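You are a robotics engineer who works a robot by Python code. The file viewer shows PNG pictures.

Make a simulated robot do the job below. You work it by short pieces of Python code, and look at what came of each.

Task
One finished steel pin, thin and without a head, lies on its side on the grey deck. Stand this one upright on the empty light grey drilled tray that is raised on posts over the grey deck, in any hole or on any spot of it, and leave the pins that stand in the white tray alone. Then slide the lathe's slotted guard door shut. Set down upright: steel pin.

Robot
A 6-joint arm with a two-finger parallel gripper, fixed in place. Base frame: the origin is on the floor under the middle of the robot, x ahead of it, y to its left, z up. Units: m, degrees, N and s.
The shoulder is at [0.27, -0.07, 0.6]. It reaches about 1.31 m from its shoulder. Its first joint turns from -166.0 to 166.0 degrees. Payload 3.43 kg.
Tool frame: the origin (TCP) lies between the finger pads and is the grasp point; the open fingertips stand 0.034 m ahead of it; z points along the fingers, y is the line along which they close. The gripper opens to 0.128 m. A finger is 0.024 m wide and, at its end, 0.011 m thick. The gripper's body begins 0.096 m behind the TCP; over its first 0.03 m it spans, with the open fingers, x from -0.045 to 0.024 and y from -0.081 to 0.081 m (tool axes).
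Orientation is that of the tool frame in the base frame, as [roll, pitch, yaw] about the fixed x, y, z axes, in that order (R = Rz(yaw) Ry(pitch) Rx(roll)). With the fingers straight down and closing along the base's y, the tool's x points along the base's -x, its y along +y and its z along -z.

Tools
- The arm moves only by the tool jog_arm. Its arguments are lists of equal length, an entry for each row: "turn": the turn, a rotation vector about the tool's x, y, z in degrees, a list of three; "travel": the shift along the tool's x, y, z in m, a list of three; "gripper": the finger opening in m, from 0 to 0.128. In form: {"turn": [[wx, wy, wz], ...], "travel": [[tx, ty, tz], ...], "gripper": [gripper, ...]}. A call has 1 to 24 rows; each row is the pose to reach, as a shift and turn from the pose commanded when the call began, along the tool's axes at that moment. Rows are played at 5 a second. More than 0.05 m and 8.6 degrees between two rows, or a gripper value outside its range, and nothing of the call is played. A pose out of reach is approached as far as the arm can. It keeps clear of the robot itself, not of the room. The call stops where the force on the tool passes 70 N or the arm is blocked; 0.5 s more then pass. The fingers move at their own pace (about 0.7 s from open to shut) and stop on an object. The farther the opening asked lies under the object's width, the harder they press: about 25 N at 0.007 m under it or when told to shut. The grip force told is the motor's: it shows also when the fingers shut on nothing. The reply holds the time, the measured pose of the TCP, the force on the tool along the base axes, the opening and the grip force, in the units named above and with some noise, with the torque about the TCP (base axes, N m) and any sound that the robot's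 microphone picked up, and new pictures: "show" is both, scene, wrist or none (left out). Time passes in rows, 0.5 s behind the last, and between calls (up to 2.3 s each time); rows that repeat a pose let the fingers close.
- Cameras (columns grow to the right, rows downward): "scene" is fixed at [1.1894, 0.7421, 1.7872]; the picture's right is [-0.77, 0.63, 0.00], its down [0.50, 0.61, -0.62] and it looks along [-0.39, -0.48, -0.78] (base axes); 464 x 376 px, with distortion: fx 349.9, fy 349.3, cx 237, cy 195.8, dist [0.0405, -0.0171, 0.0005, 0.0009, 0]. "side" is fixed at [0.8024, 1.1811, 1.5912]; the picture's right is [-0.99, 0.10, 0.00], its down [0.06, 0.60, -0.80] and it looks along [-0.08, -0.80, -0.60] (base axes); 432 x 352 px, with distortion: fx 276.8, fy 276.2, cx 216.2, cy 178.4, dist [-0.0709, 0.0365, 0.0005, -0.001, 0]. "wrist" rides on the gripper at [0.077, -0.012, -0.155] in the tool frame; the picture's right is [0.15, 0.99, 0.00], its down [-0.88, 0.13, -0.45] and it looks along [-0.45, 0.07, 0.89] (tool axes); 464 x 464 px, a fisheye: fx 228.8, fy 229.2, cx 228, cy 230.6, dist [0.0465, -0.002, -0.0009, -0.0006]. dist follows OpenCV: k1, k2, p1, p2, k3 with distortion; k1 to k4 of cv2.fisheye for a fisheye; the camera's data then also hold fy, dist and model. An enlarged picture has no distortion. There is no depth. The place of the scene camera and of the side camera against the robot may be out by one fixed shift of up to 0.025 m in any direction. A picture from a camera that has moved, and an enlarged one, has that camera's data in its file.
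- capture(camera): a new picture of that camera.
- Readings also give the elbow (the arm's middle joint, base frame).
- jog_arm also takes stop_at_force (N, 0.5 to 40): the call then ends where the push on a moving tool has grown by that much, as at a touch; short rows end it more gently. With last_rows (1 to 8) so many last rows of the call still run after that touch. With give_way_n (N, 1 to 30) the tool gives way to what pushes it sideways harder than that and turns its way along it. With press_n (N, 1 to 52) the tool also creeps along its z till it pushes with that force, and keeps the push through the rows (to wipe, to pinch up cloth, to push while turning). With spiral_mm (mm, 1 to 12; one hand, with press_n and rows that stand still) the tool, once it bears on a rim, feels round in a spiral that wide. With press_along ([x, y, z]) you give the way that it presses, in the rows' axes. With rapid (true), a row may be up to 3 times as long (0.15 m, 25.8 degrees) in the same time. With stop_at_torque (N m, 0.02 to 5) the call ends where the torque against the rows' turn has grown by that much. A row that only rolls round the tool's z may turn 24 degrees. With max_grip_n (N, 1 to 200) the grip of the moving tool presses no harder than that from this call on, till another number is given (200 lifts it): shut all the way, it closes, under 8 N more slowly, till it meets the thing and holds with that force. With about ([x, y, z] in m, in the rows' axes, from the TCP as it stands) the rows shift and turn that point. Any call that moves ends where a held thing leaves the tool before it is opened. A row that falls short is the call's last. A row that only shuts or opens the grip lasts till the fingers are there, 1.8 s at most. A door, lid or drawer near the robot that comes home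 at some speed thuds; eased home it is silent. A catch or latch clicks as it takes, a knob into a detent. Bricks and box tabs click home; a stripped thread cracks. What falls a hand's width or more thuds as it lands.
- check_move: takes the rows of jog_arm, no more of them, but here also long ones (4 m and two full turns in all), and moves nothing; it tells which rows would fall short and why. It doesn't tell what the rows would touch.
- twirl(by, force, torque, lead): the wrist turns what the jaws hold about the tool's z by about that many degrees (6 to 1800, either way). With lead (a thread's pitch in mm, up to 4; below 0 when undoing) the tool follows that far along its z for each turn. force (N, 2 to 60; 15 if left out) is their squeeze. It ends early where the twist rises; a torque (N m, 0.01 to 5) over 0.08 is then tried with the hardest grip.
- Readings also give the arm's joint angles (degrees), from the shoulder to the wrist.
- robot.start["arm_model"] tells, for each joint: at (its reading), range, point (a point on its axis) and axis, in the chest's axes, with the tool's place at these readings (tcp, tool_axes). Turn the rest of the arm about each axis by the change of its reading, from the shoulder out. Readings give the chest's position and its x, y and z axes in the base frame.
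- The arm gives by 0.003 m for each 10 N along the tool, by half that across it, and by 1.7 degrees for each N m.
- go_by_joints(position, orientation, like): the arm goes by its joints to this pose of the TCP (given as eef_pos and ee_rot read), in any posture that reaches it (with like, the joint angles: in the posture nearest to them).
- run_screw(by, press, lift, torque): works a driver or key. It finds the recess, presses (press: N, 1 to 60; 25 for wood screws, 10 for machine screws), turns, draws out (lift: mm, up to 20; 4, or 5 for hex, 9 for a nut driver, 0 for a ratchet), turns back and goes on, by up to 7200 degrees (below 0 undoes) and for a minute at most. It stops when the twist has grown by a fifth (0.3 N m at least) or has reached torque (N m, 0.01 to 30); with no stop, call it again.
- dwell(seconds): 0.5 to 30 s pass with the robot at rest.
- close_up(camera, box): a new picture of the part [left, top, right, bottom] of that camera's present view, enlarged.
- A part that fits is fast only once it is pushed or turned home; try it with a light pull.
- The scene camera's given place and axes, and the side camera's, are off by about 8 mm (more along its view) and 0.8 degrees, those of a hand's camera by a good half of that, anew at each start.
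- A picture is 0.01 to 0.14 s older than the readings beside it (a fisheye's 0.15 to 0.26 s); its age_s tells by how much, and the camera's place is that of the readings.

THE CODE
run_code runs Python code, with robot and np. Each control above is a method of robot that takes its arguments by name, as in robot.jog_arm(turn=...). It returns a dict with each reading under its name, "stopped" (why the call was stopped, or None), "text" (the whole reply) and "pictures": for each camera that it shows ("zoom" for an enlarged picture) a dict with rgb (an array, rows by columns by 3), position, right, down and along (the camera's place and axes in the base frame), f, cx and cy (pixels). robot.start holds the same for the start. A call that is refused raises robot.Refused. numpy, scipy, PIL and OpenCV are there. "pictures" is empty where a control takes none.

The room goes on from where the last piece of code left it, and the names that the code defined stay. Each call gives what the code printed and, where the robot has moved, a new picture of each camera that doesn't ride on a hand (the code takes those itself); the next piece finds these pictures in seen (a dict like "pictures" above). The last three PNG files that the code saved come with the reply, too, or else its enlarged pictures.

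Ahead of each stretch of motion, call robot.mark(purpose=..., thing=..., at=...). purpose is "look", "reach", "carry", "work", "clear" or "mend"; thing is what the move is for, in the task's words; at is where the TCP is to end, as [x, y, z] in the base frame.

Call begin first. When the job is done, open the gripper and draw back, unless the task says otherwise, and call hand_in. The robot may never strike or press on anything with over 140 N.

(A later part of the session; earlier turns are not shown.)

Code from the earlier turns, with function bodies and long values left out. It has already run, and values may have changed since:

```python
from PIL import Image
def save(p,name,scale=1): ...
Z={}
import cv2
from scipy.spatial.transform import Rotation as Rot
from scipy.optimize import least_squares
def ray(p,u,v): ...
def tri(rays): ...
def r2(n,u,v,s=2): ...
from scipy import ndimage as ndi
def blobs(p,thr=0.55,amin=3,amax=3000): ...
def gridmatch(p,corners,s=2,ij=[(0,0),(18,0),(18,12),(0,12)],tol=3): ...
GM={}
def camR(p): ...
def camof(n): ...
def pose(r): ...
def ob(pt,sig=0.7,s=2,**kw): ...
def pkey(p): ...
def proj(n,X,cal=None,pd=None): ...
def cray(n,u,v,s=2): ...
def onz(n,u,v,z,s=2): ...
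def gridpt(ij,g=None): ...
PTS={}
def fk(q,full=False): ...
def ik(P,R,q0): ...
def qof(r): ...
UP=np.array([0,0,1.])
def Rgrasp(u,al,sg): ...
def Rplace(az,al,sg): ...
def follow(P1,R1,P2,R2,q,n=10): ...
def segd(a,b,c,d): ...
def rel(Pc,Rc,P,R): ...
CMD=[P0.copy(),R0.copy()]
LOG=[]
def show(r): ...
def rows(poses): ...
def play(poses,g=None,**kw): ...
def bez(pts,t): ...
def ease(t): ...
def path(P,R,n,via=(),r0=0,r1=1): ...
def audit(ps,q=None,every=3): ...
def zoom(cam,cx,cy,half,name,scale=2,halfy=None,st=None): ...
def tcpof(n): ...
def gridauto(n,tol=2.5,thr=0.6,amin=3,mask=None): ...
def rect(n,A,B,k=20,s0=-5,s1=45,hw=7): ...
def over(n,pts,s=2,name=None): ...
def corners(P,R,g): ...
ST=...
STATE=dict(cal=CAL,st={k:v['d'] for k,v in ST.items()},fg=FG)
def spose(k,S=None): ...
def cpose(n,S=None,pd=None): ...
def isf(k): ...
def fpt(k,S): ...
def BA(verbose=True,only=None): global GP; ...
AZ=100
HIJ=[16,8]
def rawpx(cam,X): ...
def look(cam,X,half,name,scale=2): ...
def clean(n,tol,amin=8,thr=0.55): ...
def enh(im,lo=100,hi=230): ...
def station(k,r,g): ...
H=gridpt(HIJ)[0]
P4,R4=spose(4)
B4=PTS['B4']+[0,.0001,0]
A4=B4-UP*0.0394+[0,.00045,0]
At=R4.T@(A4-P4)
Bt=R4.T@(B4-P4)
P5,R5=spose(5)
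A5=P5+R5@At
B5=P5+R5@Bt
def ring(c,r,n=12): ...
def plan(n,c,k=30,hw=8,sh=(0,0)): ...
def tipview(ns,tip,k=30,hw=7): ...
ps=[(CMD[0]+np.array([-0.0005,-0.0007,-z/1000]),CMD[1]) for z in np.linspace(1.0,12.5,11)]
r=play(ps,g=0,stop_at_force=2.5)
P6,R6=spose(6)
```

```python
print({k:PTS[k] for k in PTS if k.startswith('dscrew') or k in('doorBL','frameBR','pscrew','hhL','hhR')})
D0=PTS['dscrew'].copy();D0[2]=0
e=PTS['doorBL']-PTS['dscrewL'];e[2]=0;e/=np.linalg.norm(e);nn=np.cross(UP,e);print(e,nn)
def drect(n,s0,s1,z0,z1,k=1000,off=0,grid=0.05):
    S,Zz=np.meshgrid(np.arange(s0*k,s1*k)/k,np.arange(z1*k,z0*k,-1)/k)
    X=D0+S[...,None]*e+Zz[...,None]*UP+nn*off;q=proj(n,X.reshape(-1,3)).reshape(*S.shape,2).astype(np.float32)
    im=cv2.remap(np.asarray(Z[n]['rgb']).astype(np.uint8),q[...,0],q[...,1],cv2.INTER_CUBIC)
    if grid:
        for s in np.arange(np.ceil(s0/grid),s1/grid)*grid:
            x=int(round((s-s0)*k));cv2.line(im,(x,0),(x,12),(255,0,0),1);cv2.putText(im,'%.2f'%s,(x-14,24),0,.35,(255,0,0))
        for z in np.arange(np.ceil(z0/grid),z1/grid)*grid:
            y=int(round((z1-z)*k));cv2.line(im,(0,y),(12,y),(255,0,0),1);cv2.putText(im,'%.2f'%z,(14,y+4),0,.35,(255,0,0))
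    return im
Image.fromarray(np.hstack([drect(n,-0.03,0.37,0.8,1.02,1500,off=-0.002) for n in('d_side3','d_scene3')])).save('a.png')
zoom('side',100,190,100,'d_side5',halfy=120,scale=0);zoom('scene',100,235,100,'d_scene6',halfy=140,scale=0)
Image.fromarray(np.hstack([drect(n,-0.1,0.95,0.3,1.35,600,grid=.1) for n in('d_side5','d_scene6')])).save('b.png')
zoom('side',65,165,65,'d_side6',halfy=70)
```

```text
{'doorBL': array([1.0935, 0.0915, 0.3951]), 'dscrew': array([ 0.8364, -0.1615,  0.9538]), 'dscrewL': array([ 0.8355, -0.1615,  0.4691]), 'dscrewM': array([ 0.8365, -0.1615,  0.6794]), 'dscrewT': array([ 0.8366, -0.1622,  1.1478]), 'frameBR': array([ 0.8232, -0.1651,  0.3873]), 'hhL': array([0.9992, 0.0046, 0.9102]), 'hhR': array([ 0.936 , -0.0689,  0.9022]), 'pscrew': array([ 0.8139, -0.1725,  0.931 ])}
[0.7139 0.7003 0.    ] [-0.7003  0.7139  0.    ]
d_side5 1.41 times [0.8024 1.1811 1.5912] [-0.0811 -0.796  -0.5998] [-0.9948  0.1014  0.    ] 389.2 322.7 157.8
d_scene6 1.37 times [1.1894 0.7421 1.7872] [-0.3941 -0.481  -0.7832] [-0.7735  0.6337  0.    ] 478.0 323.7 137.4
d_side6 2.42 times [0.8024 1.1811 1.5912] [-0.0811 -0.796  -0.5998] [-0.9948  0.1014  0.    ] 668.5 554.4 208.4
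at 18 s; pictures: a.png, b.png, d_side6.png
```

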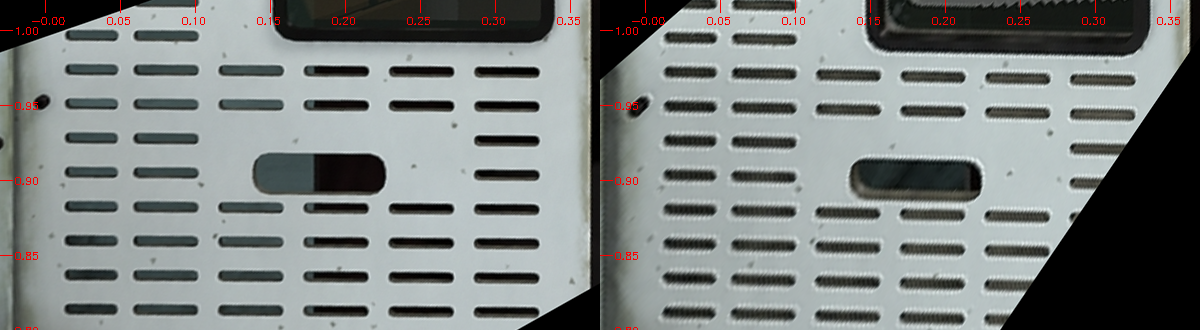

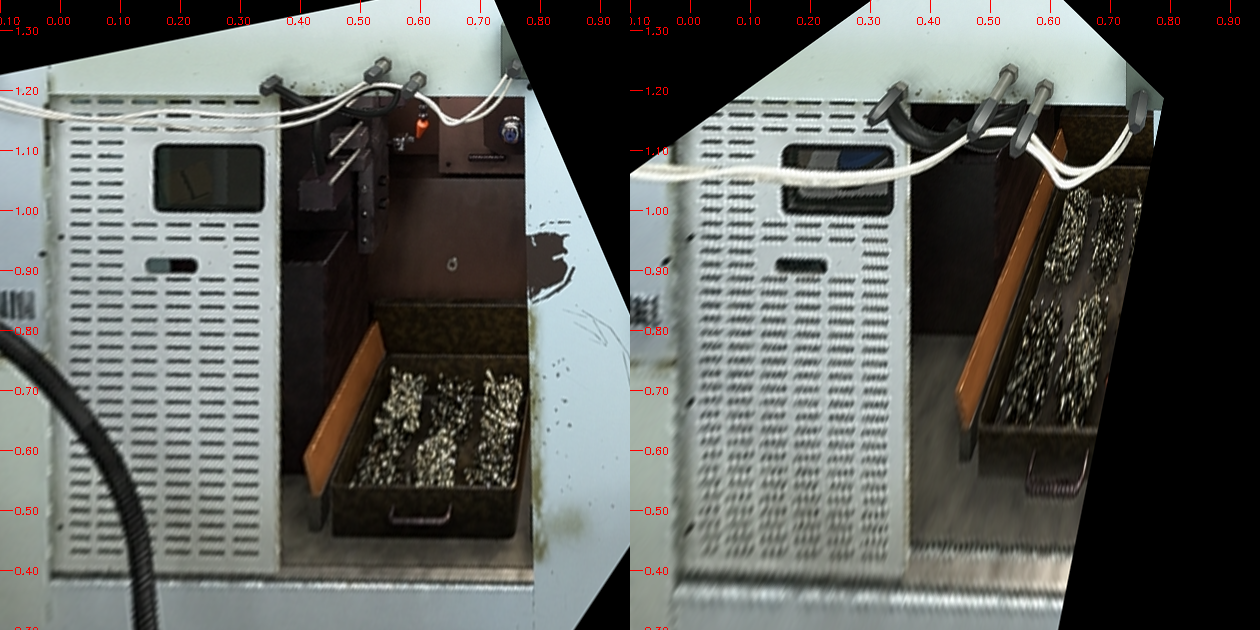

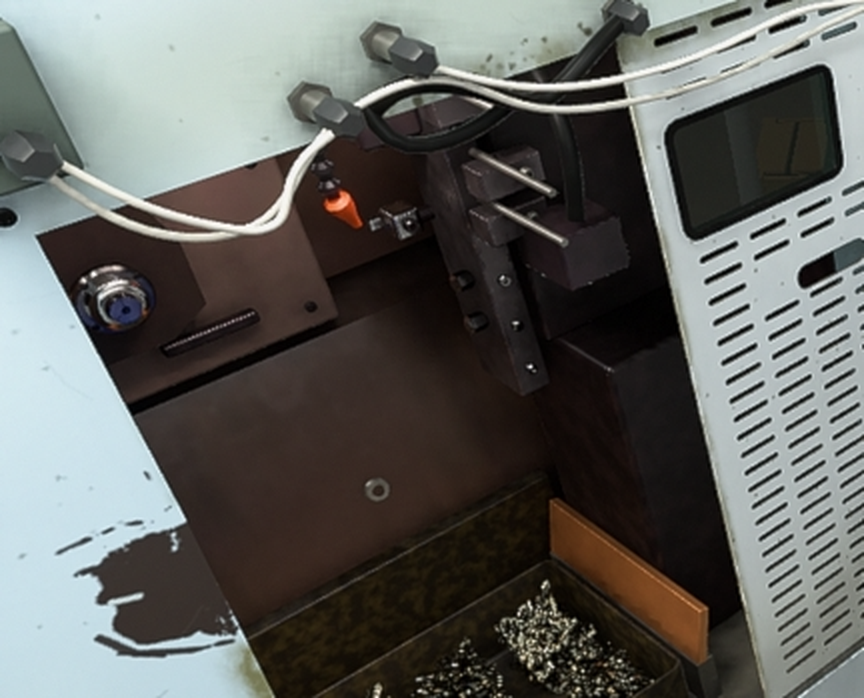

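```python
def slotc(n,s,z,off,k=2000):
    im=drect(n,s-0.027,s+0.027,z-0.010,z+0.010,k,off=off,grid=0).astype(float).mean(2)
    m=im<0.72*np.percentile(im,80);lab,c=ndi.label(m);l=1+np.argmax([(lab==i+1).sum() for i in range(c)])
    cy,cx=ndi.center_of_mass(lab==l);return proj(n,D0+e*(s-0.027+cx/k)+UP*(z+0.010-cy/k)+nn*off)[0]
SL=[]
for s,zs in {0.08:[.973,.95,.927,.904,.881,.858,.835],0.137:[.973,.95,.858,.835],0.194:[.973,.95,.858,.835],0.251:[.973,.95,.858,.835],0.308:[.973,.95,.927]}.items():
    for z in zs:
        X,er=tri([cray(n,*slotc(n,s,z,-0.002+s*0.016),1) for n in('d_side3','d_scene3')]);SL.append(X)
SL=np.array(SL);sn=np.c_[(SL-D0)@e,(SL-D0)@nn,SL[:,2]]
co=np.linalg.lstsq(np.c_[np.ones(len(sn)),sn[:,0],sn[:,2]-.905],sn[:,1],rcond=None)[0];print(co,np.degrees(np.arctan2(e[1],e[0])+co[1]))
print(sn[[1,8,12,16,20]])
D0=D0+nn*co[0];a=np.arctan2(e[1],e[0])+co[1];e=np.array([np.cos(a),np.sin(a),0]);nn=np.cross(UP,e)
def dc(X): X=np.atleast_2d(X);return np.c_[(X-D0)@e,(X-D0)@nn,X[:,2]]
def dw(s,n,z): return D0+e*s+nn*n+UP*z
# hose
sidepts=np.array([(745,232),(705,275),(665,355),(638,440),(630,520),(629,580),(622,670)],float)
sp=np.c_[np.interp(np.linspace(0,6,300),range(7),sidepts[:,0]),np.interp(np.linspace(0,6,300),range(7),sidepts[:,1])]
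for q in [(456,165),(461,250),(475,345),(498,440),(528,520),(570,625)]:
    b=min((tri([cray('d_scene',*q),cray('d_side',*p)]) for p in sp),key=lambda t:t[1][0]);print('hose',dc(b[0]),b[1])
# finger profile
Pq,Rq=spose(2)
for q in [(333,397),(325,420),(318,450),(308,475),(272,477),(250,520),(235,570)]:
    o,d=cray('s2a_wrist',*q);o=Rq.T@(o-Pq);d=Rq.T@d;X=o+d*(0.010-o[0])/d[0];print('finger z %.1f thick %.1f'%((.034-X[2])*1000,(-X[1]-.01138)*1000))
def Rdoor(yaw,sg=1):
    a=np.radians(yaw);z=-nn*np.cos(a)+e*np.sin(a);x=sg*(e*np.cos(a)+nn*np.sin(a));return np.c_[x,np.cross(z,x),z]
for yaw in(10,15,20):
  for q0 in([-18,0,115,50,-52,0],[-18,0,115,-130,52,0]):
    Rd=Rdoor(yaw);q=q0;print(yaw)
    for s in(0.19,0.43,0.66):
        q,er=ik(dw(s,-0.012,0.905)-Rd@[0,0,.034],Rd,q);print('  ',s,q.round(0),round(er,4),dc(fk(q,True)[2][[2,4]]).round(2).tolist())
```

```text
[-0.0014  0.0113 -0.0039] 45.095146048381594
[[ 0.0819 -0.0005  0.9516]
 [ 0.1387  0.      0.9516]
 [ 0.1959  0.0005  0.9516]
 [ 0.2529  0.001   0.9517]
 [ 0.3099  0.0015  0.9516]]
hose [[-0.1419  0.0399  0.8471]] [0.0005, 0.0005]
hose [[0.0109 0.0745 0.821 ]] [0.0006, 0.0006]
hose [[0.1348 0.1116 0.7594]] [0.0003, 0.0003]
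hose [[0.2388 0.1551 0.6779]] [0.0003, 0.0003]
hose [[0.3099 0.2018 0.5761]] [0.0, 0.0]
hose [[0.4108 0.2725 0.4481]] [0.0022, 0.0022]
finger z 3.5 thick 11.8
finger z 15.3 thick 11.9
finger z 28.6 thick 11.4
finger z 38.6 thick 11.7
finger z 40.9 thick 16.7
finger z 55.7 thick 17.3
finger z 69.7 thick 16.6
10
   0.19 [-22.   6. 122.  69. -65.  42.] 0.0 [[-0.24, 0.43, 1.17], [0.14, 0.27, 0.91]]
   0.43 [-30.  26.  92.  77. -68.  31.] 0.0 [[-0.05, 0.39, 1.1], [0.38, 0.27, 0.91]]
   0.66 [-33.  52.  46.  87. -68.   8.] 0.0 [[0.13, 0.37, 0.92], [0.61, 0.27, 0.91]]
10
   0.19 [ -23.    6.  122. -111.   65. -138.] 0.0 [[-0.24, 0.43, 1.17], [0.14, 0.27, 0.9]]
   0.43 [ -30.   26.   92. -103.   68. -149.] 0.0 [[-0.05, 0.39, 1.1], [0.38, 0.27, 0.9]]
   0.66 [ -33.   52.   46.  -93.   68. -172.] 0.0 [[0.13, 0.37, 0.92], [0.61, 0.27, 0.9]]
15
   0.19 [-21.   4. 124.  63. -60.  45.] 0.0 [[-0.26, 0.43, 1.17], [0.12, 0.26, 0.91]]
   0.43 [-29.  24.  95.  73. -63.  33.] 0.0 [[-0.07, 0.39, 1.11], [0.36, 0.26, 0.91]]
   0.66 [-33.  48.  53.  85. -63.  12.] 0.0 [[0.11, 0.37, 0.95], [0.59, 0.26, 0.91]]
15
   0.19 [ -21.    4.  124. -117.   60. -135.] 0.0 [[-0.26, 0.43, 1.17], [0.12, 0.26, 0.9]]
   0.43 [ -29.   24.   95. -107.   63. -147.] 0.0 [[-0.07, 0.39, 1.11], [0.36, 0.26, 0.9]]
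   0.66 [ -33.   48.   53.  -95.   63. -168.] 0.0 [[0.11, 0.37, 0.95], [0.59, 0.26, 0.9]]
20
   0.19 [-19.   2. 126.  57. -55.  49.] 0.0 [[-0.28, 0.44, 1.17], [0.09, 0.26, 0.91]]
   0.43 [-28.  22.  98.  69. -58.  37.] 0.0 [[-0.09, 0.39, 1.11], [0.33, 0.26, 0.91]]
   0.66 [-32.  45.  58.  81. -58.  16.] 0.0 [[0.09, 0.37, 0.97], [0.56, 0.26, 0.91]]
20
   0.19 [ -19.    2.  126. -123.   55. -131.] 0.0 [[-0.28, 0.44, 1.17], [0.09, 0.26, 0.9]]
   0.43 [ -28.   22.   98. -111.   58. -143.] 0.0 [[-0.09, 0.39, 1.11], [0.33, 0.26, 0.9]]
   0.66 [ -32.   45.   58.  -99.   58. -164.] 0.0 [[0.09, 0.37, 0.97], [0.56, 0.26, 0.9]]
at 18 s; pictures: none, as the robot has not moved
```

```python
hdir=np.array([np.cos(np.radians(AZ)),np.sin(np.radians(AZ)),0])
Pc=CMD[0]+UP*0.075-hdir*0.015
robot.mark(purpose='clear',thing='steel pin',at=[float(a) for a in Pc])
ps=[(CMD[0].copy(),CMD[1].copy())]+path(Pc,CMD[1],7)
r=play(ps,g=0.026)
look('scene',H+UP*.012,11,'s7_scene');look('side',H+UP*.012,11,'s7_side')
zoom('wrist',222,240,28,'s7_wrist',st=7)
ST[7]=dict(pri=[pose(r),tcpof('s7_wrist')],g=0.026)
```

```text
{'stopped': None, 't': 20.5, 'eef_pos': [0.5233, 0.4847, 0.8451], 'ee_rot': [179.9, -50.9, 99.9], 'force': [0.4, 0.1, 0.5], 'moment': [-0.05, 0.02, 0.01], 'grip_width': 0.0254, 'grasp_force': 0.1, 'joint angles': [-51.7, -4.3, 0.0, 119.8, 59.0, 42.4, 93.8], 'elbow': [0.2706, -0.0686, 1.1706], "joints allow a turn about the tool's z of": [80.0, -260.0]}
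err mm [1.3953 1.5721 0.    ] deg [-0.0109  0.0621 -0.0224]
s7_scene 15.66 time [1.1894 0.7421 1.7872] [-0.3941 -0.481  -0.7832] [-0.7735  0.6337  0.    ] 5479.7 -1666.0 -701.3
s7_side 15.05 time [0.8024 1.1811 1.5912] [-0.0811 -0.796  -0.5998] [-0.9948  0.1014  0.    ] 4166.7 -692.6 -960.0
s7_wrist 7.57 times [0.5251 0.4119 1.0016] [-0.0046  0.4119 -0.9112] [0.9588 0.2609 0.1131] 1730.9 278.2 159.4
at 20 s; pictures: scene, side, s7_scene.png, s7_side.png, s7_wrist.png
```

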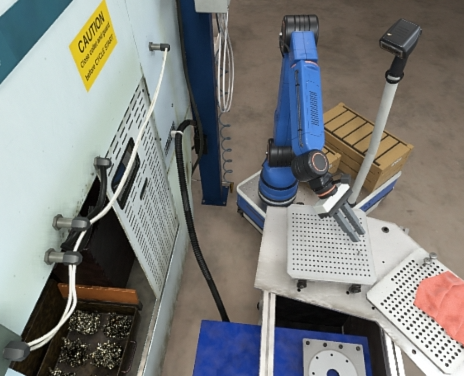

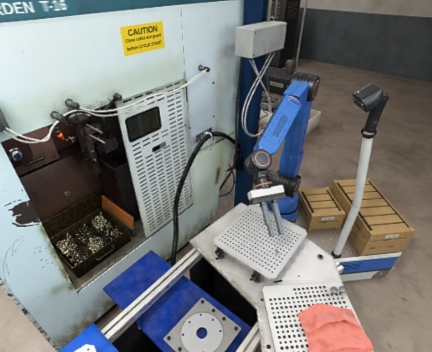

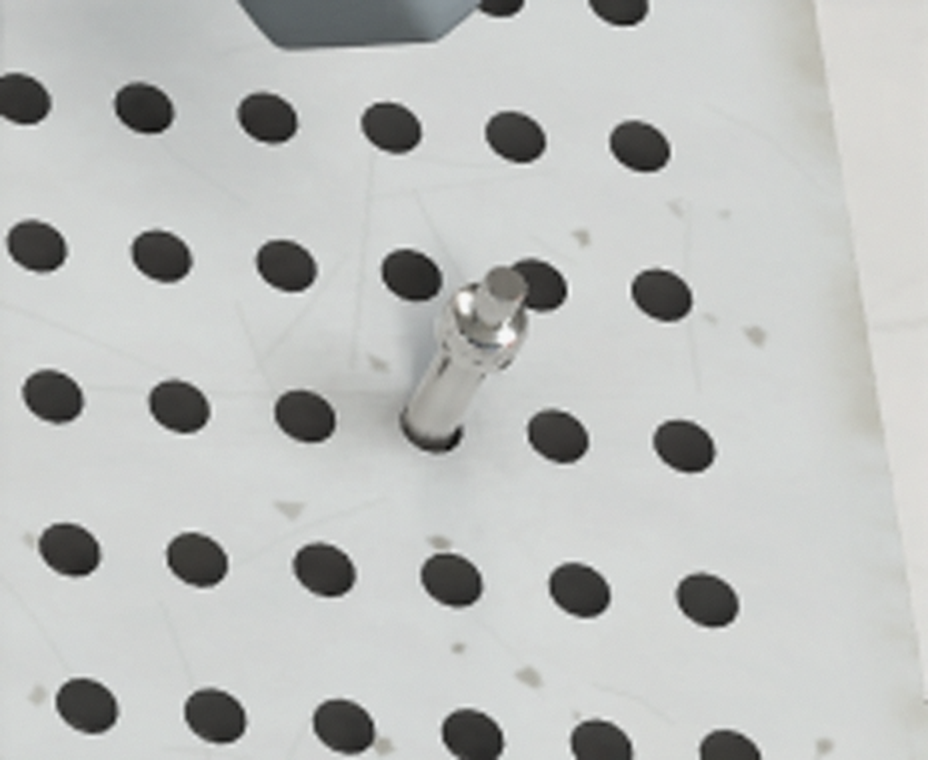

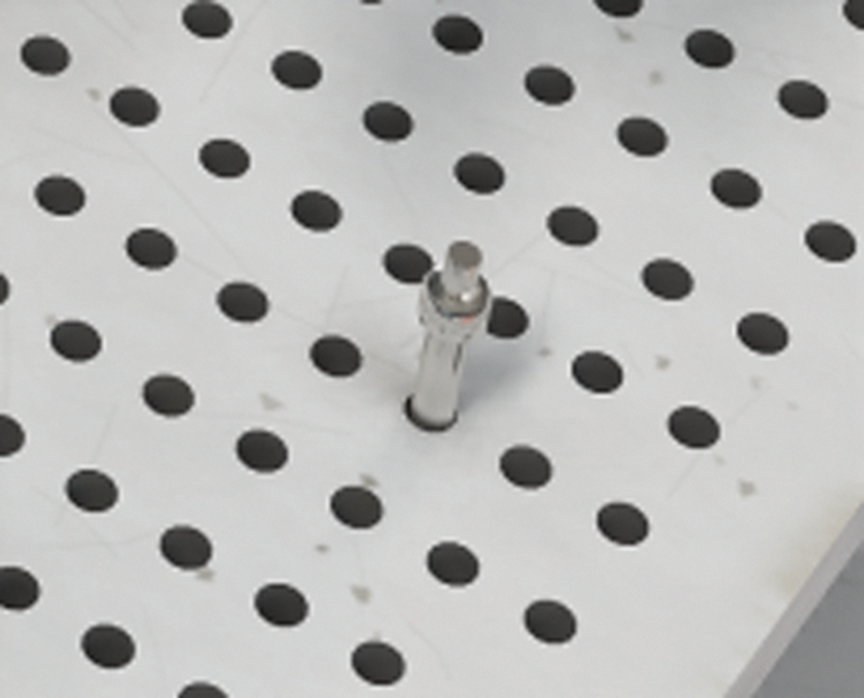

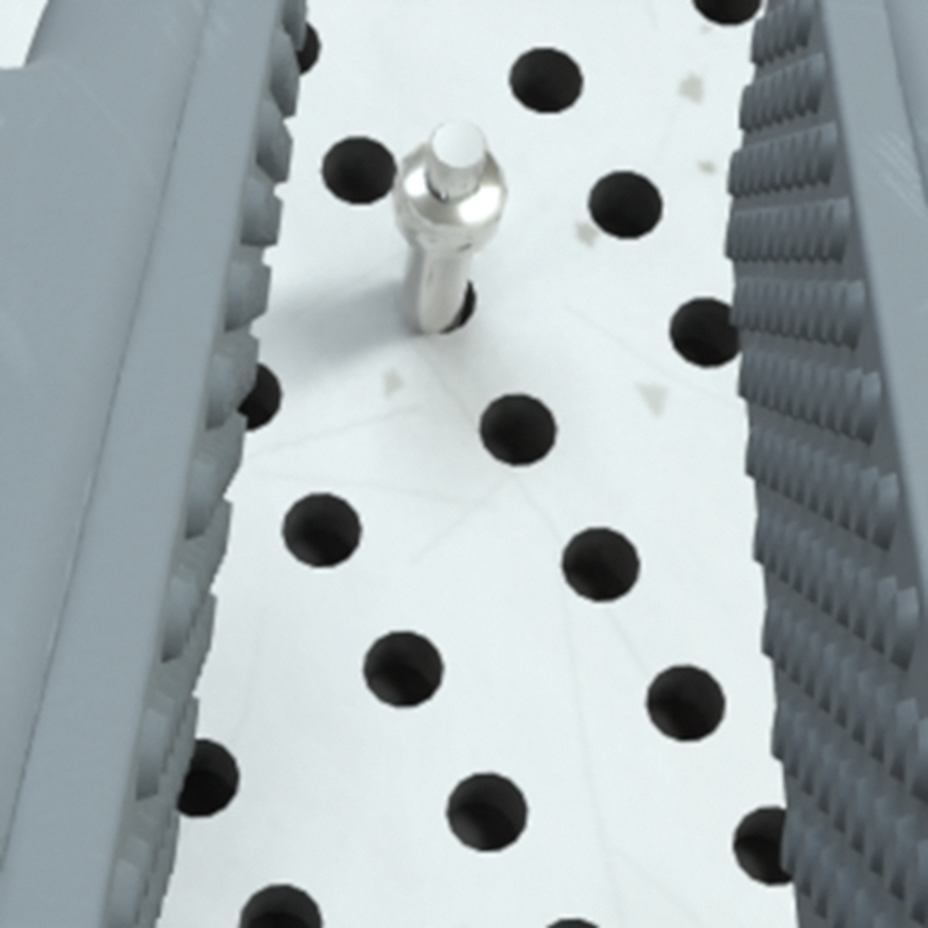

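```python
X,er=tri([cray('s7_scene',505,284),cray('s7_side',464,255)]);print((X-H)*1000,er)
Image.fromarray(np.vstack([drect(n,0.11,0.26,0.88,0.93,6000,grid=.01) for n in('d_side3','d_scene3')])).save('a.png')
YAW=15;Rd=Rdoor(YAW);TIP=np.array([0,0,.034])
Pin=dw(0.203,0,0.9055)+Rd[:,2]*0.018-Rd@TIP
Ppre=Pin-Rd[:,2]*0.065
qa=qof(LOG[-1]);qb,_=ik(Ppre,Rd,[-21,4,124,63,-60,45]);print(qa,qb,Ppre,Rot.from_matrix(Rd).as_euler('xyz',degrees=True))
BODY=np.array([(x,y,z) for x in(-.05,.024) for y in(-.081,.081) for z in(-.096,-.15)]+[(.1,-.012,-.155)])
for t in np.linspace(0,1,11):
    P,R=fk(qa+(qb-qa)*t);print(round(t,1),(P+R@TIP).round(3),dc(P+R@TIP).round(3),'body zmin',(P+BODY@R.T)[:,2].min().round(3))
```

```text
[-0.6097 -0.4942 29.436 ] [0.0, 0.0]
[-51.7  -4.3 119.8  59.   42.4  93.8] [-27.212    1.8028 126.269   68.2824 -64.7006  42.9978] [0.9105 0.0217 0.9055] [90.      0.     60.0951]
0.0 [0.519 0.51  0.825] [[0.251 0.7   0.825]] body zmin 0.868
0.1 [0.595 0.504 0.819] [[0.301 0.642 0.819]] body zmin 0.847
0.2 [0.669 0.485 0.816] [[0.34  0.576 0.816]] body zmin 0.83
0.3 [0.74  0.451 0.817] [[0.366 0.502 0.817]] body zmin 0.817
0.4 [0.804 0.406 0.821] [[0.379 0.425 0.821]] body zmin 0.807
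0.5 [0.859 0.35  0.828] [[0.378 0.346 0.828]] body zmin 0.801
0.6 [0.902 0.286 0.839] [[0.363 0.27  0.839]] body zmin 0.799
0.7 [0.932 0.216 0.852] [[0.335 0.2   0.852]] body zmin 0.801
0.8 [0.949 0.144 0.868] [[0.296 0.137 0.868]] body zmin 0.806
0.9 [0.951 0.072 0.886] [[0.247 0.085 0.886]] body zmin 0.814
1.0 [0.94  0.005 0.906] [[0.191 0.045 0.906]] body zmin 0.824
at 20 s; pictures: a.png
```

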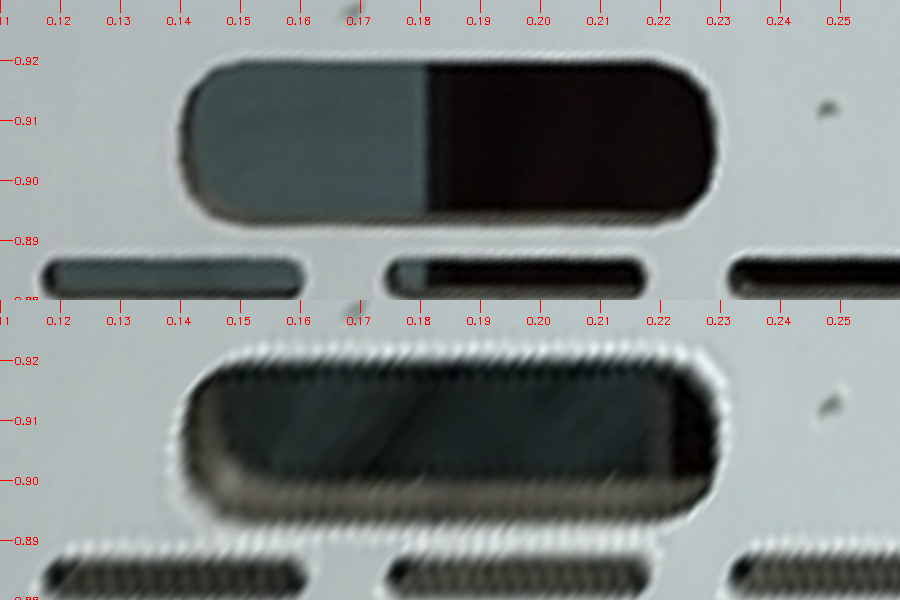

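```python
ZH=0.9063
Pin=dw(0.201,0,ZH)+Rd[:,2]*0.018-Rd@TIP
Ppre=Pin-Rd[:,2]*0.070
robot.mark(purpose='reach',thing="lathe's slotted guard door",at=[float(a) for a in Pin])
eul=Rot.from_matrix(Rd).as_euler('xyz',degrees=True)
r=robot.go_by_joints(position=[float(a) for a in Ppre],orientation=[float(a) for a in eul],like=[float(qb[0]),float(qb[1]),0.0]+[float(a) for a in qb[2:]])
LOG.append(r);print(r['text']);CMD[:]=[Ppre.copy(),Rd.copy()];print(Ppre)
w=robot.capture(camera='wrist');save(w['pictures']['wrist'],'c.png',2)
zoom('wrist',228,205,90,'s8a_wrist',st=8)
ST[8]=dict(pri=[pose(r),tcpof('s8a_wrist')],g=0.0255)
look('side',dw(0.19,0.02,ZH),28,'s8_side')
```

```text
t: 24.1
eef_pos: [0.9044, 0.0218, 0.9057]
ee_rot: [90.0, 0.1, 60.5]
force: [0.3, -0.5, -0.1]
moment: [0.03, -0.03, 0.03]
grip_width: 0.0254
grasp_force: 0.0
joint angles: [-27.6, 1.0, 0.0, 126.8, 68.4, -64.7, 42.8]
elbow: [0.3186, -0.0419, 1.1688]
chest position: [0.272, -0.0013, 0.5994]
chest axes: [[1.0, 0.0, -0.0015], [0.0, 1.0, 0.0003], [0.0015, -0.0003, 1.0]]
[0.9048 0.0227 0.9063]
s8a_wrist 2.27 times [0.8072 0.1665 0.8936] [ 0.551  -0.8319  0.0665] [0.0724 0.1269 0.9892] 519.0 231.8 302.2
s8_side 7.63 times [0.8024 1.1811 1.5912] [-0.0811 -0.796  -0.5998] [-0.9948  0.1014  0.    ] 2111.3 639.2 408.6
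at 24 s; pictures: scene, side, c.png, s8a_wrist.png, s8_side.png
```

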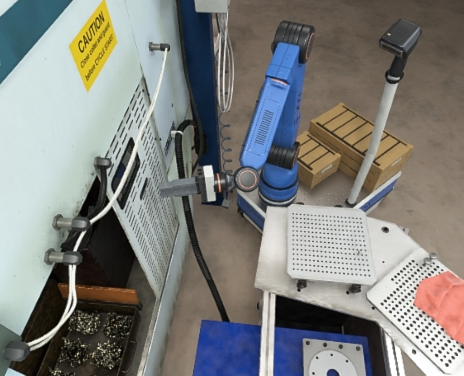

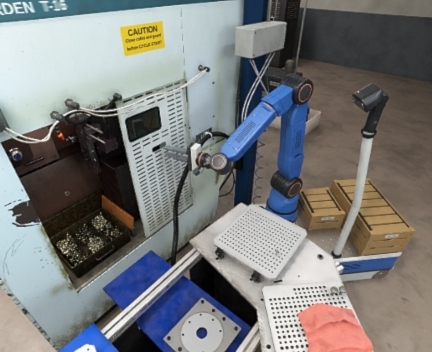

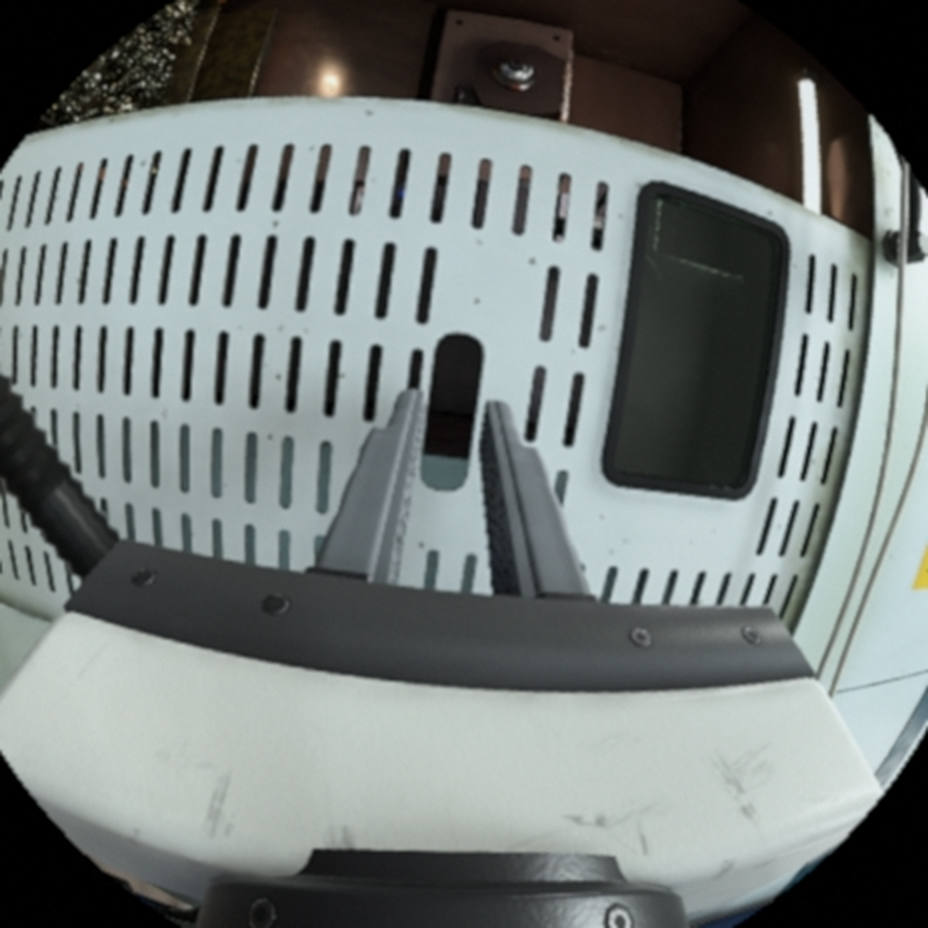

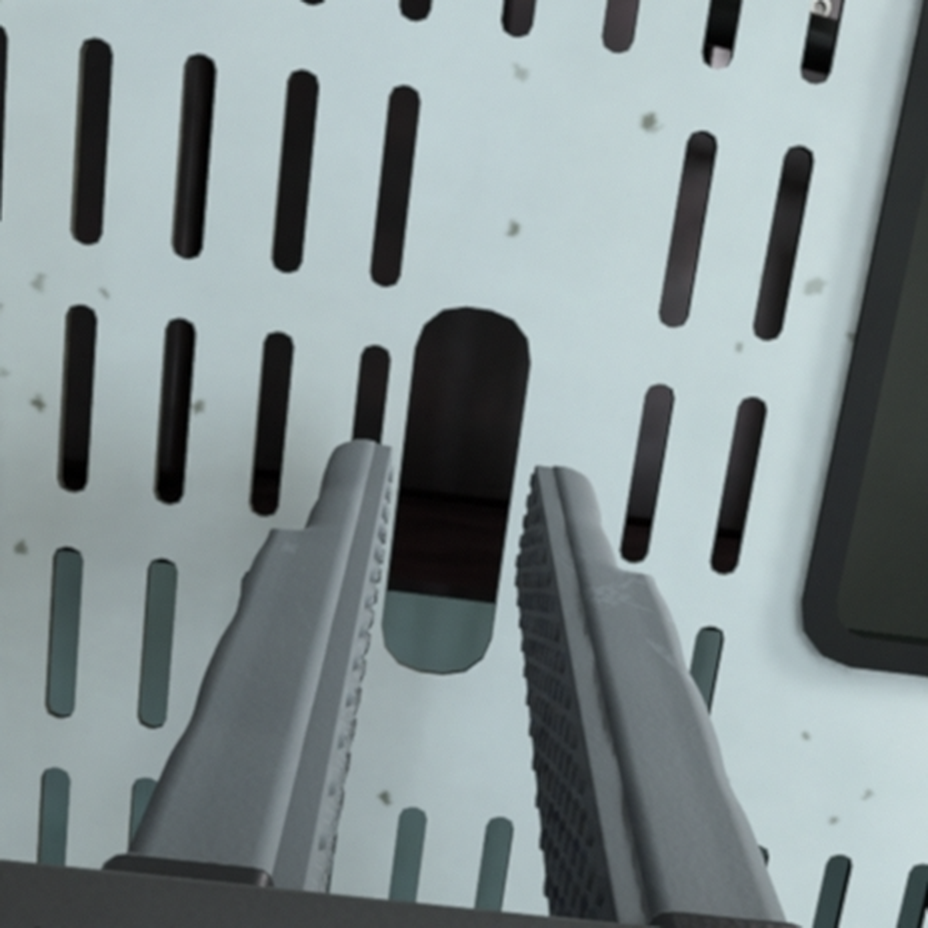

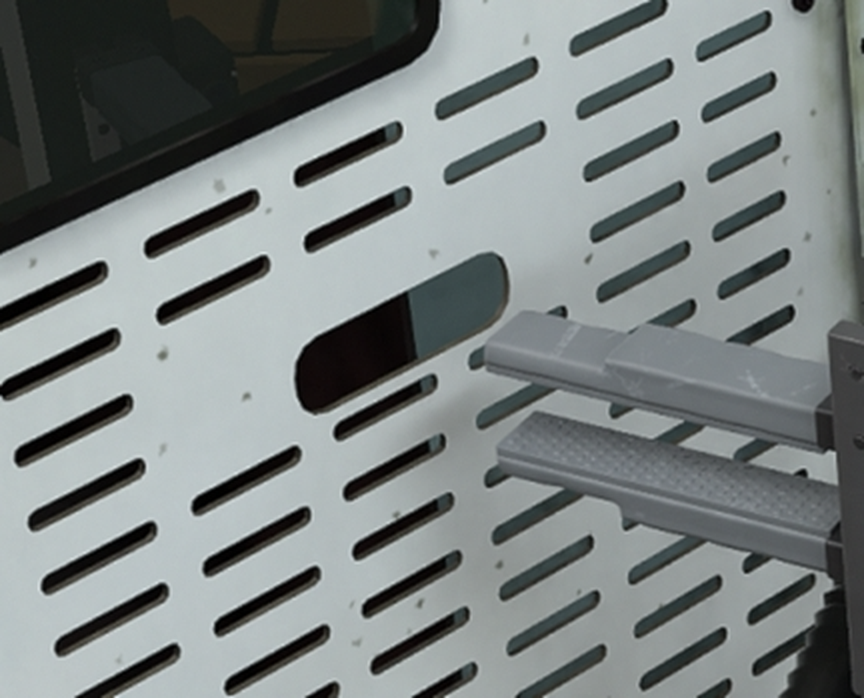

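```python
P8,R8=spose(8);print(dc(P8+R8@TIP),dc(tcpof('s8a_wrist')[0]),dc(P8))
Image.fromarray(np.vstack([drect(n,0.11,0.29,0.85,0.96,4500,grid=.01) for n in('s8a_wrist','d_side3')])).save('a.png')
obj=[];img=[]
for X in SL:
    s,_,z=dc(X)[0];q=proj('s8a_wrist',X)[0]
    if (0.24<s<0.26) or (0.18<s<0.2) or (0.13<s<0.15 and z<0.84):
        obj.append(dw(s,0,z));img.append(slotc('s8a_wrist',s,z,0))
obj=np.array(obj);img=np.array(img)
def f(x):
    S=dict(STATE);S['st']={8:np.r_[x,0]};return np.r_[((proj('s8a_wrist',obj,S)-img)/.5).ravel(),x[3:]/0.002]
x=least_squares(f,np.zeros(6),x_scale=.001).x;print(x*1000,f(x).round(1))
STATE['st'][8]=np.r_[x,0];P8,R8=spose(8);print('tip by picture',dc(P8+R8@TIP),'wanted',dc(Ppre+Rd@TIP))
```

```text
[[0.1869 0.0499 0.9057]] [[0.1775 0.0837 0.9052]] [[0.1778 0.0827 0.9057]]
[-1.8132  2.2658 -0.5976  7.9478 -0.6219  0.5464] [  2.9   4.   -1.3   0.8  -0.9   1.2   1.2   2.3   1.5   1.9  -3.    0.1  -2.4   1.7  -0.6   5.3   2.7 -16.6   4.   -0.3   0.3]
tip by picture [[0.1872 0.0528 0.905 ]] wanted [[0.1875 0.0502 0.9063]]
at 24 s; pictures: a.png
```

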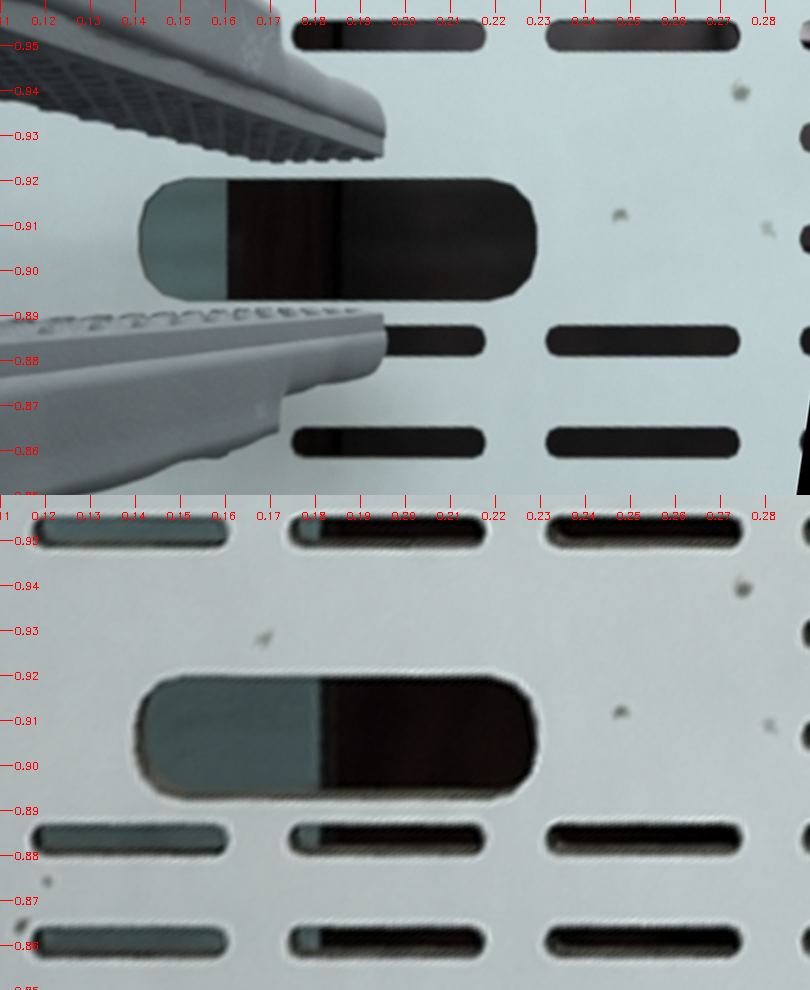

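```python
del STATE['st'][8]
Pa=CMD[0].copy();ps=[(Pa+Rd[:,2]*0.070*t+UP*0.0011*min(1,t*2),Rd) for t in np.linspace(0,1,15)[1:]]
r=play(ps,g=0,stop_at_force=6)
print(dc(pose(r)[0]+pose(r)[1]@TIP))
zoom('wrist',228,205,55,'s9_wrist',st=9);ST[9]=dict(pri=[pose(r),tcpof('s9_wrist')],g=0)
look('side',dw(0.19,0.02,ZH),22,'s9_side');
```

```text
{'stopped': None, 't': 27.4, 'eef_pos': [0.9651, -0.0128, 0.9074], 'ee_rot': [89.9, 0.2, 60.2], 'force': [-0.6, 0.5, 0.3], 'moment': [-0.01, 0.01, -0.03], 'grip_width': 0.0, 'grasp_force': 9.4, 'joint angles': [-21.0, 4.9, 0.0, 122.1, 63.6, -59.8, 44.2], 'elbow': [0.3558, -0.034, 1.1634], "joints allow a turn about the tool's z of": [120.0, -210.0]}
err mm [-0.3358 -0.6335  0.    ] deg [-0.2232  0.0128  0.105 ]
[[ 0.205  -0.0176  0.9075]]
s9_wrist 3.99 times [0.8692 0.1324 0.8936] [ 0.5484 -0.8333  0.0704] [0.073  0.1314 0.9886] 914.0 231.8 341.3
s9_side 9.71 times [0.8024 1.1811 1.5912] [-0.0811 -0.796  -0.5998] [-0.9948  0.1014  0.    ] 2688.2 754.9 472.2
at 27 s; pictures: scene, side, s9_wrist.png, s9_side.png
```

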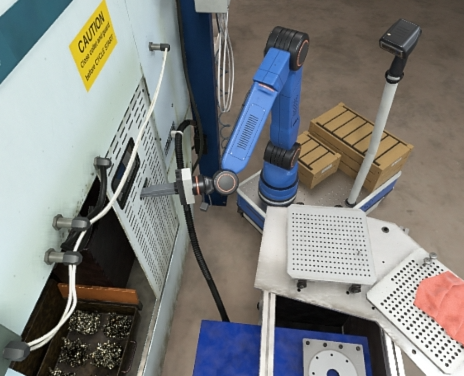

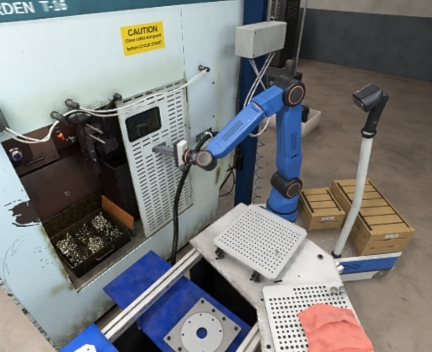

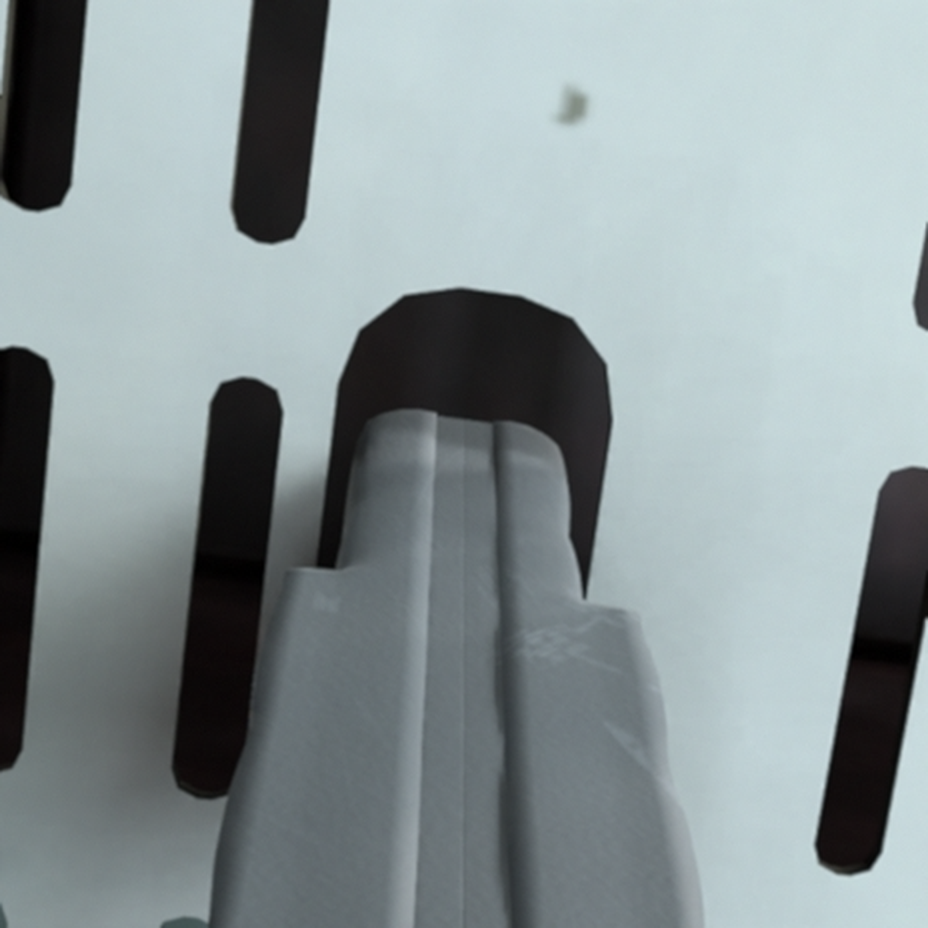

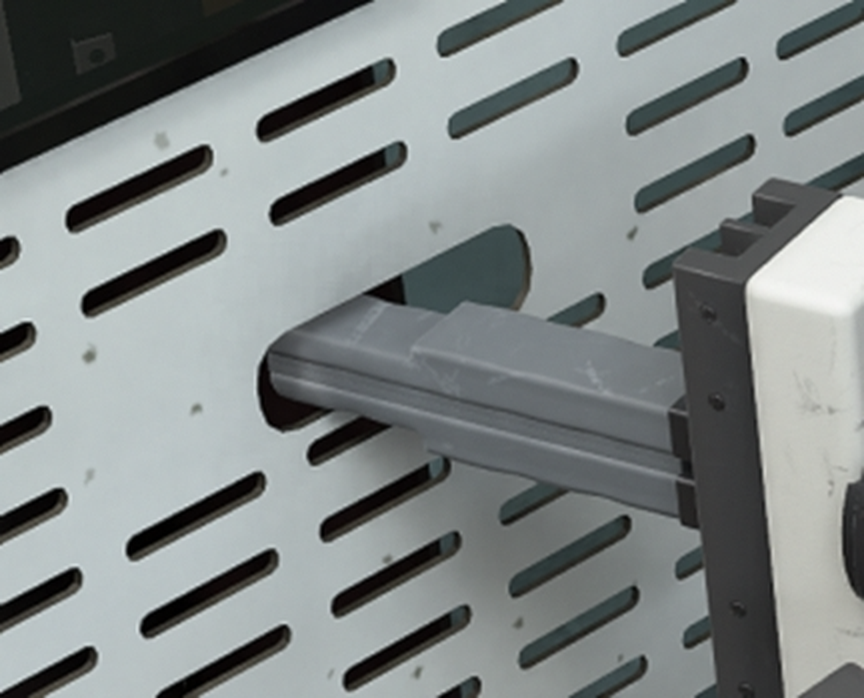

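```python
Ps=CMD[0].copy()
robot.mark(purpose='work',thing="lathe's slotted guard door",at=[float(a) for a in Ps+e*0.425])
r=play([(Ps+e*0.05*t,Rd) for t in np.linspace(0,1,11)[1:]],g=0,stop_at_force=35)
print(dc(pose(r)[0]+pose(r)[1]@TIP),np.array(r['force'])@np.c_[e,nn,UP])
zoom('wrist',228,205,55,'s10_wrist',st=10);ST[10]=dict(pri=[pose(r),tcpof('s10_wrist')],g=0)
zoom('side',120,170,120,'s10_side',halfy=100);
```

```text
{'stopped': None, 't': 29.8, 'eef_pos': [1.0007, 0.0214, 0.9072], 'ee_rot': [89.8, 0.1, 59.9], 'force': [-5.6, -3.9, 1.1], 'moment': [0.04, -0.07, -0.12], 'grip_width': 0.0, 'grasp_force': 9.4, 'joint angles': [-23.0, 9.1, 0.0, 116.8, 66.0, -61.0, 42.1], 'elbow': [0.3945, -0.0191, 1.1568], "joints allow a turn about the tool's z of": [130.0, -210.0]}
err mm [-0.0324 -1.8475 -0.2   ] deg [-0.1866 -0.1232 -0.195 ]
[[ 0.2542 -0.0187  0.9073]] [-6.7155  1.2132  1.1   ]
s10_wrist 3.99 times [0.9043 0.1665 0.8938] [ 0.5448 -0.8357  0.0705] [0.0714 0.13   0.989 ] 914.0 231.8 341.3
s10_side 1.69 times [0.8024 1.1811 1.5912] [-0.0811 -0.796  -0.5998] [-0.9948  0.1014  0.    ] 467.3 383.9 189.5
at 30 s; pictures: scene, side, s10_wrist.png, s10_side.png
```

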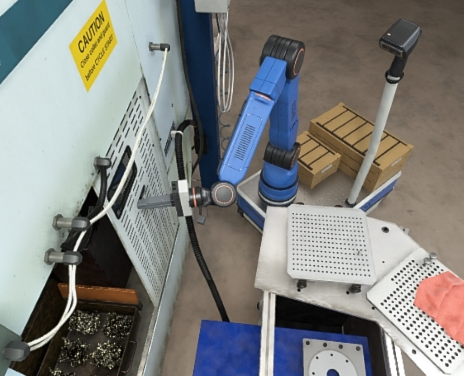

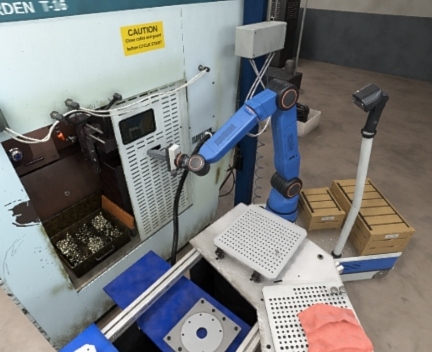

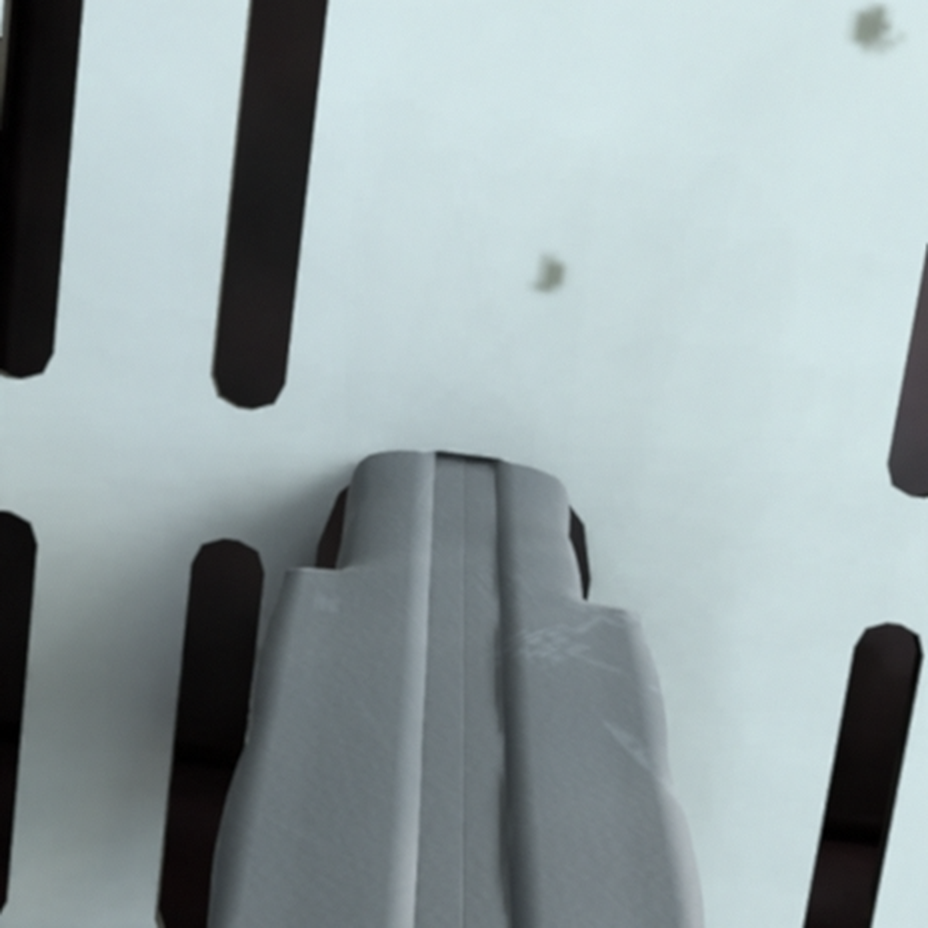

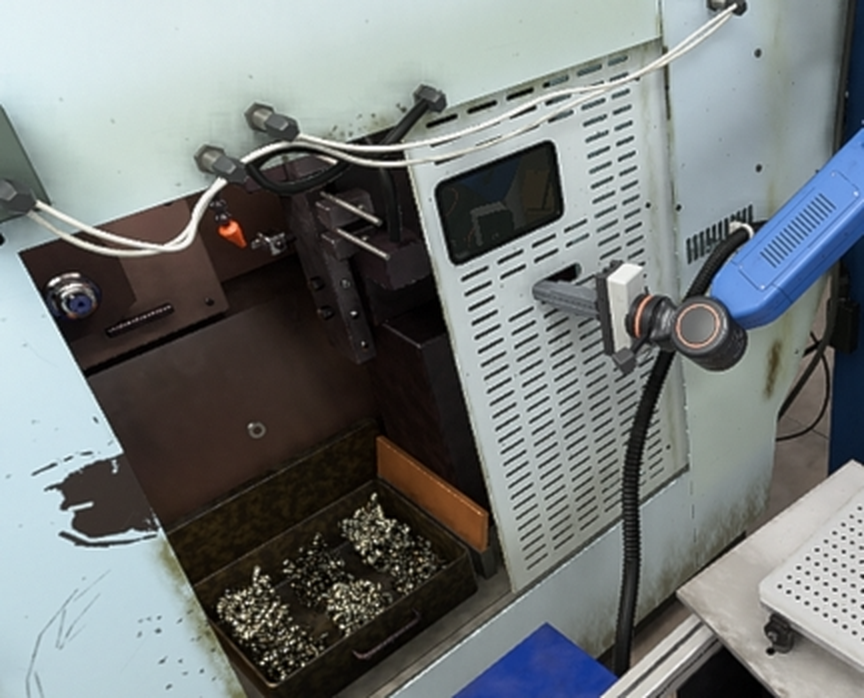

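```python
vv=np.minimum(1,np.minimum((np.arange(24)+.7)/4,(24-np.arange(24)-.3)/6));tt=np.cumsum(vv)/vv.sum()
ps=[(CMD[0]+e*0.35*t,Rd) for t in tt]
T,V=rows(ps+[]);print(robot.check_move(turn=T,travel=V,gripper=[0]*24)['text'])
r=play(ps,g=0)
print(dc(pose(r)[0]+pose(r)[1]@TIP),np.array(r['force'])@np.c_[e,nn,UP])
w=robot.capture(camera='wrist');save(w['pictures']['wrist'],'c.png',2)
zoom('wrist',240,75,65,'s11_wrist',st=11);ST[11]=dict(pri=[pose(r),tcpof('s11_wrist')],g=0)
zoom('side',110,190,110,'s11_side',halfy=110);
```

```text
every row is in reach
{'stopped': None, 't': 34.8, 'eef_pos': [1.2469, 0.2702, 0.9081], 'ee_rot': [90.0, 0.2, 59.6], 'force': [-1.8, -7.6, -0.1], 'moment': [0.02, 0.02, -0.23], 'grip_width': 0.0, 'grasp_force': 9.8, 'joint angles': [-31.6, 41.1, 0.0, 64.9, 81.6, -63.1, 17.9], 'elbow': [0.6178, 0.1461, 1.0029], "joints allow a turn about the tool's z of": [150.0, -190.0]}
err mm [-0.9084 -0.9455  0.7   ] deg [-0.1729  0.1005 -0.4951]
[[ 0.6041 -0.0175  0.9081]] [-6.6536 -4.0902 -0.1   ]
s11_wrist 2.05 times [1.1531 0.4158 0.8946] [ 0.5401 -0.8389  0.0673] [0.0772 0.1289 0.9886] 468.6 193.7 657.9
s11_side 1.53 times [0.8024 1.1811 1.5912] [-0.0811 -0.796  -0.5998] [-0.9948  0.1014  0.    ] 424.7 352.2 156.3
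at 35 s; pictures: scene, side, c.png, s11_wrist.png, s11_side.png
```

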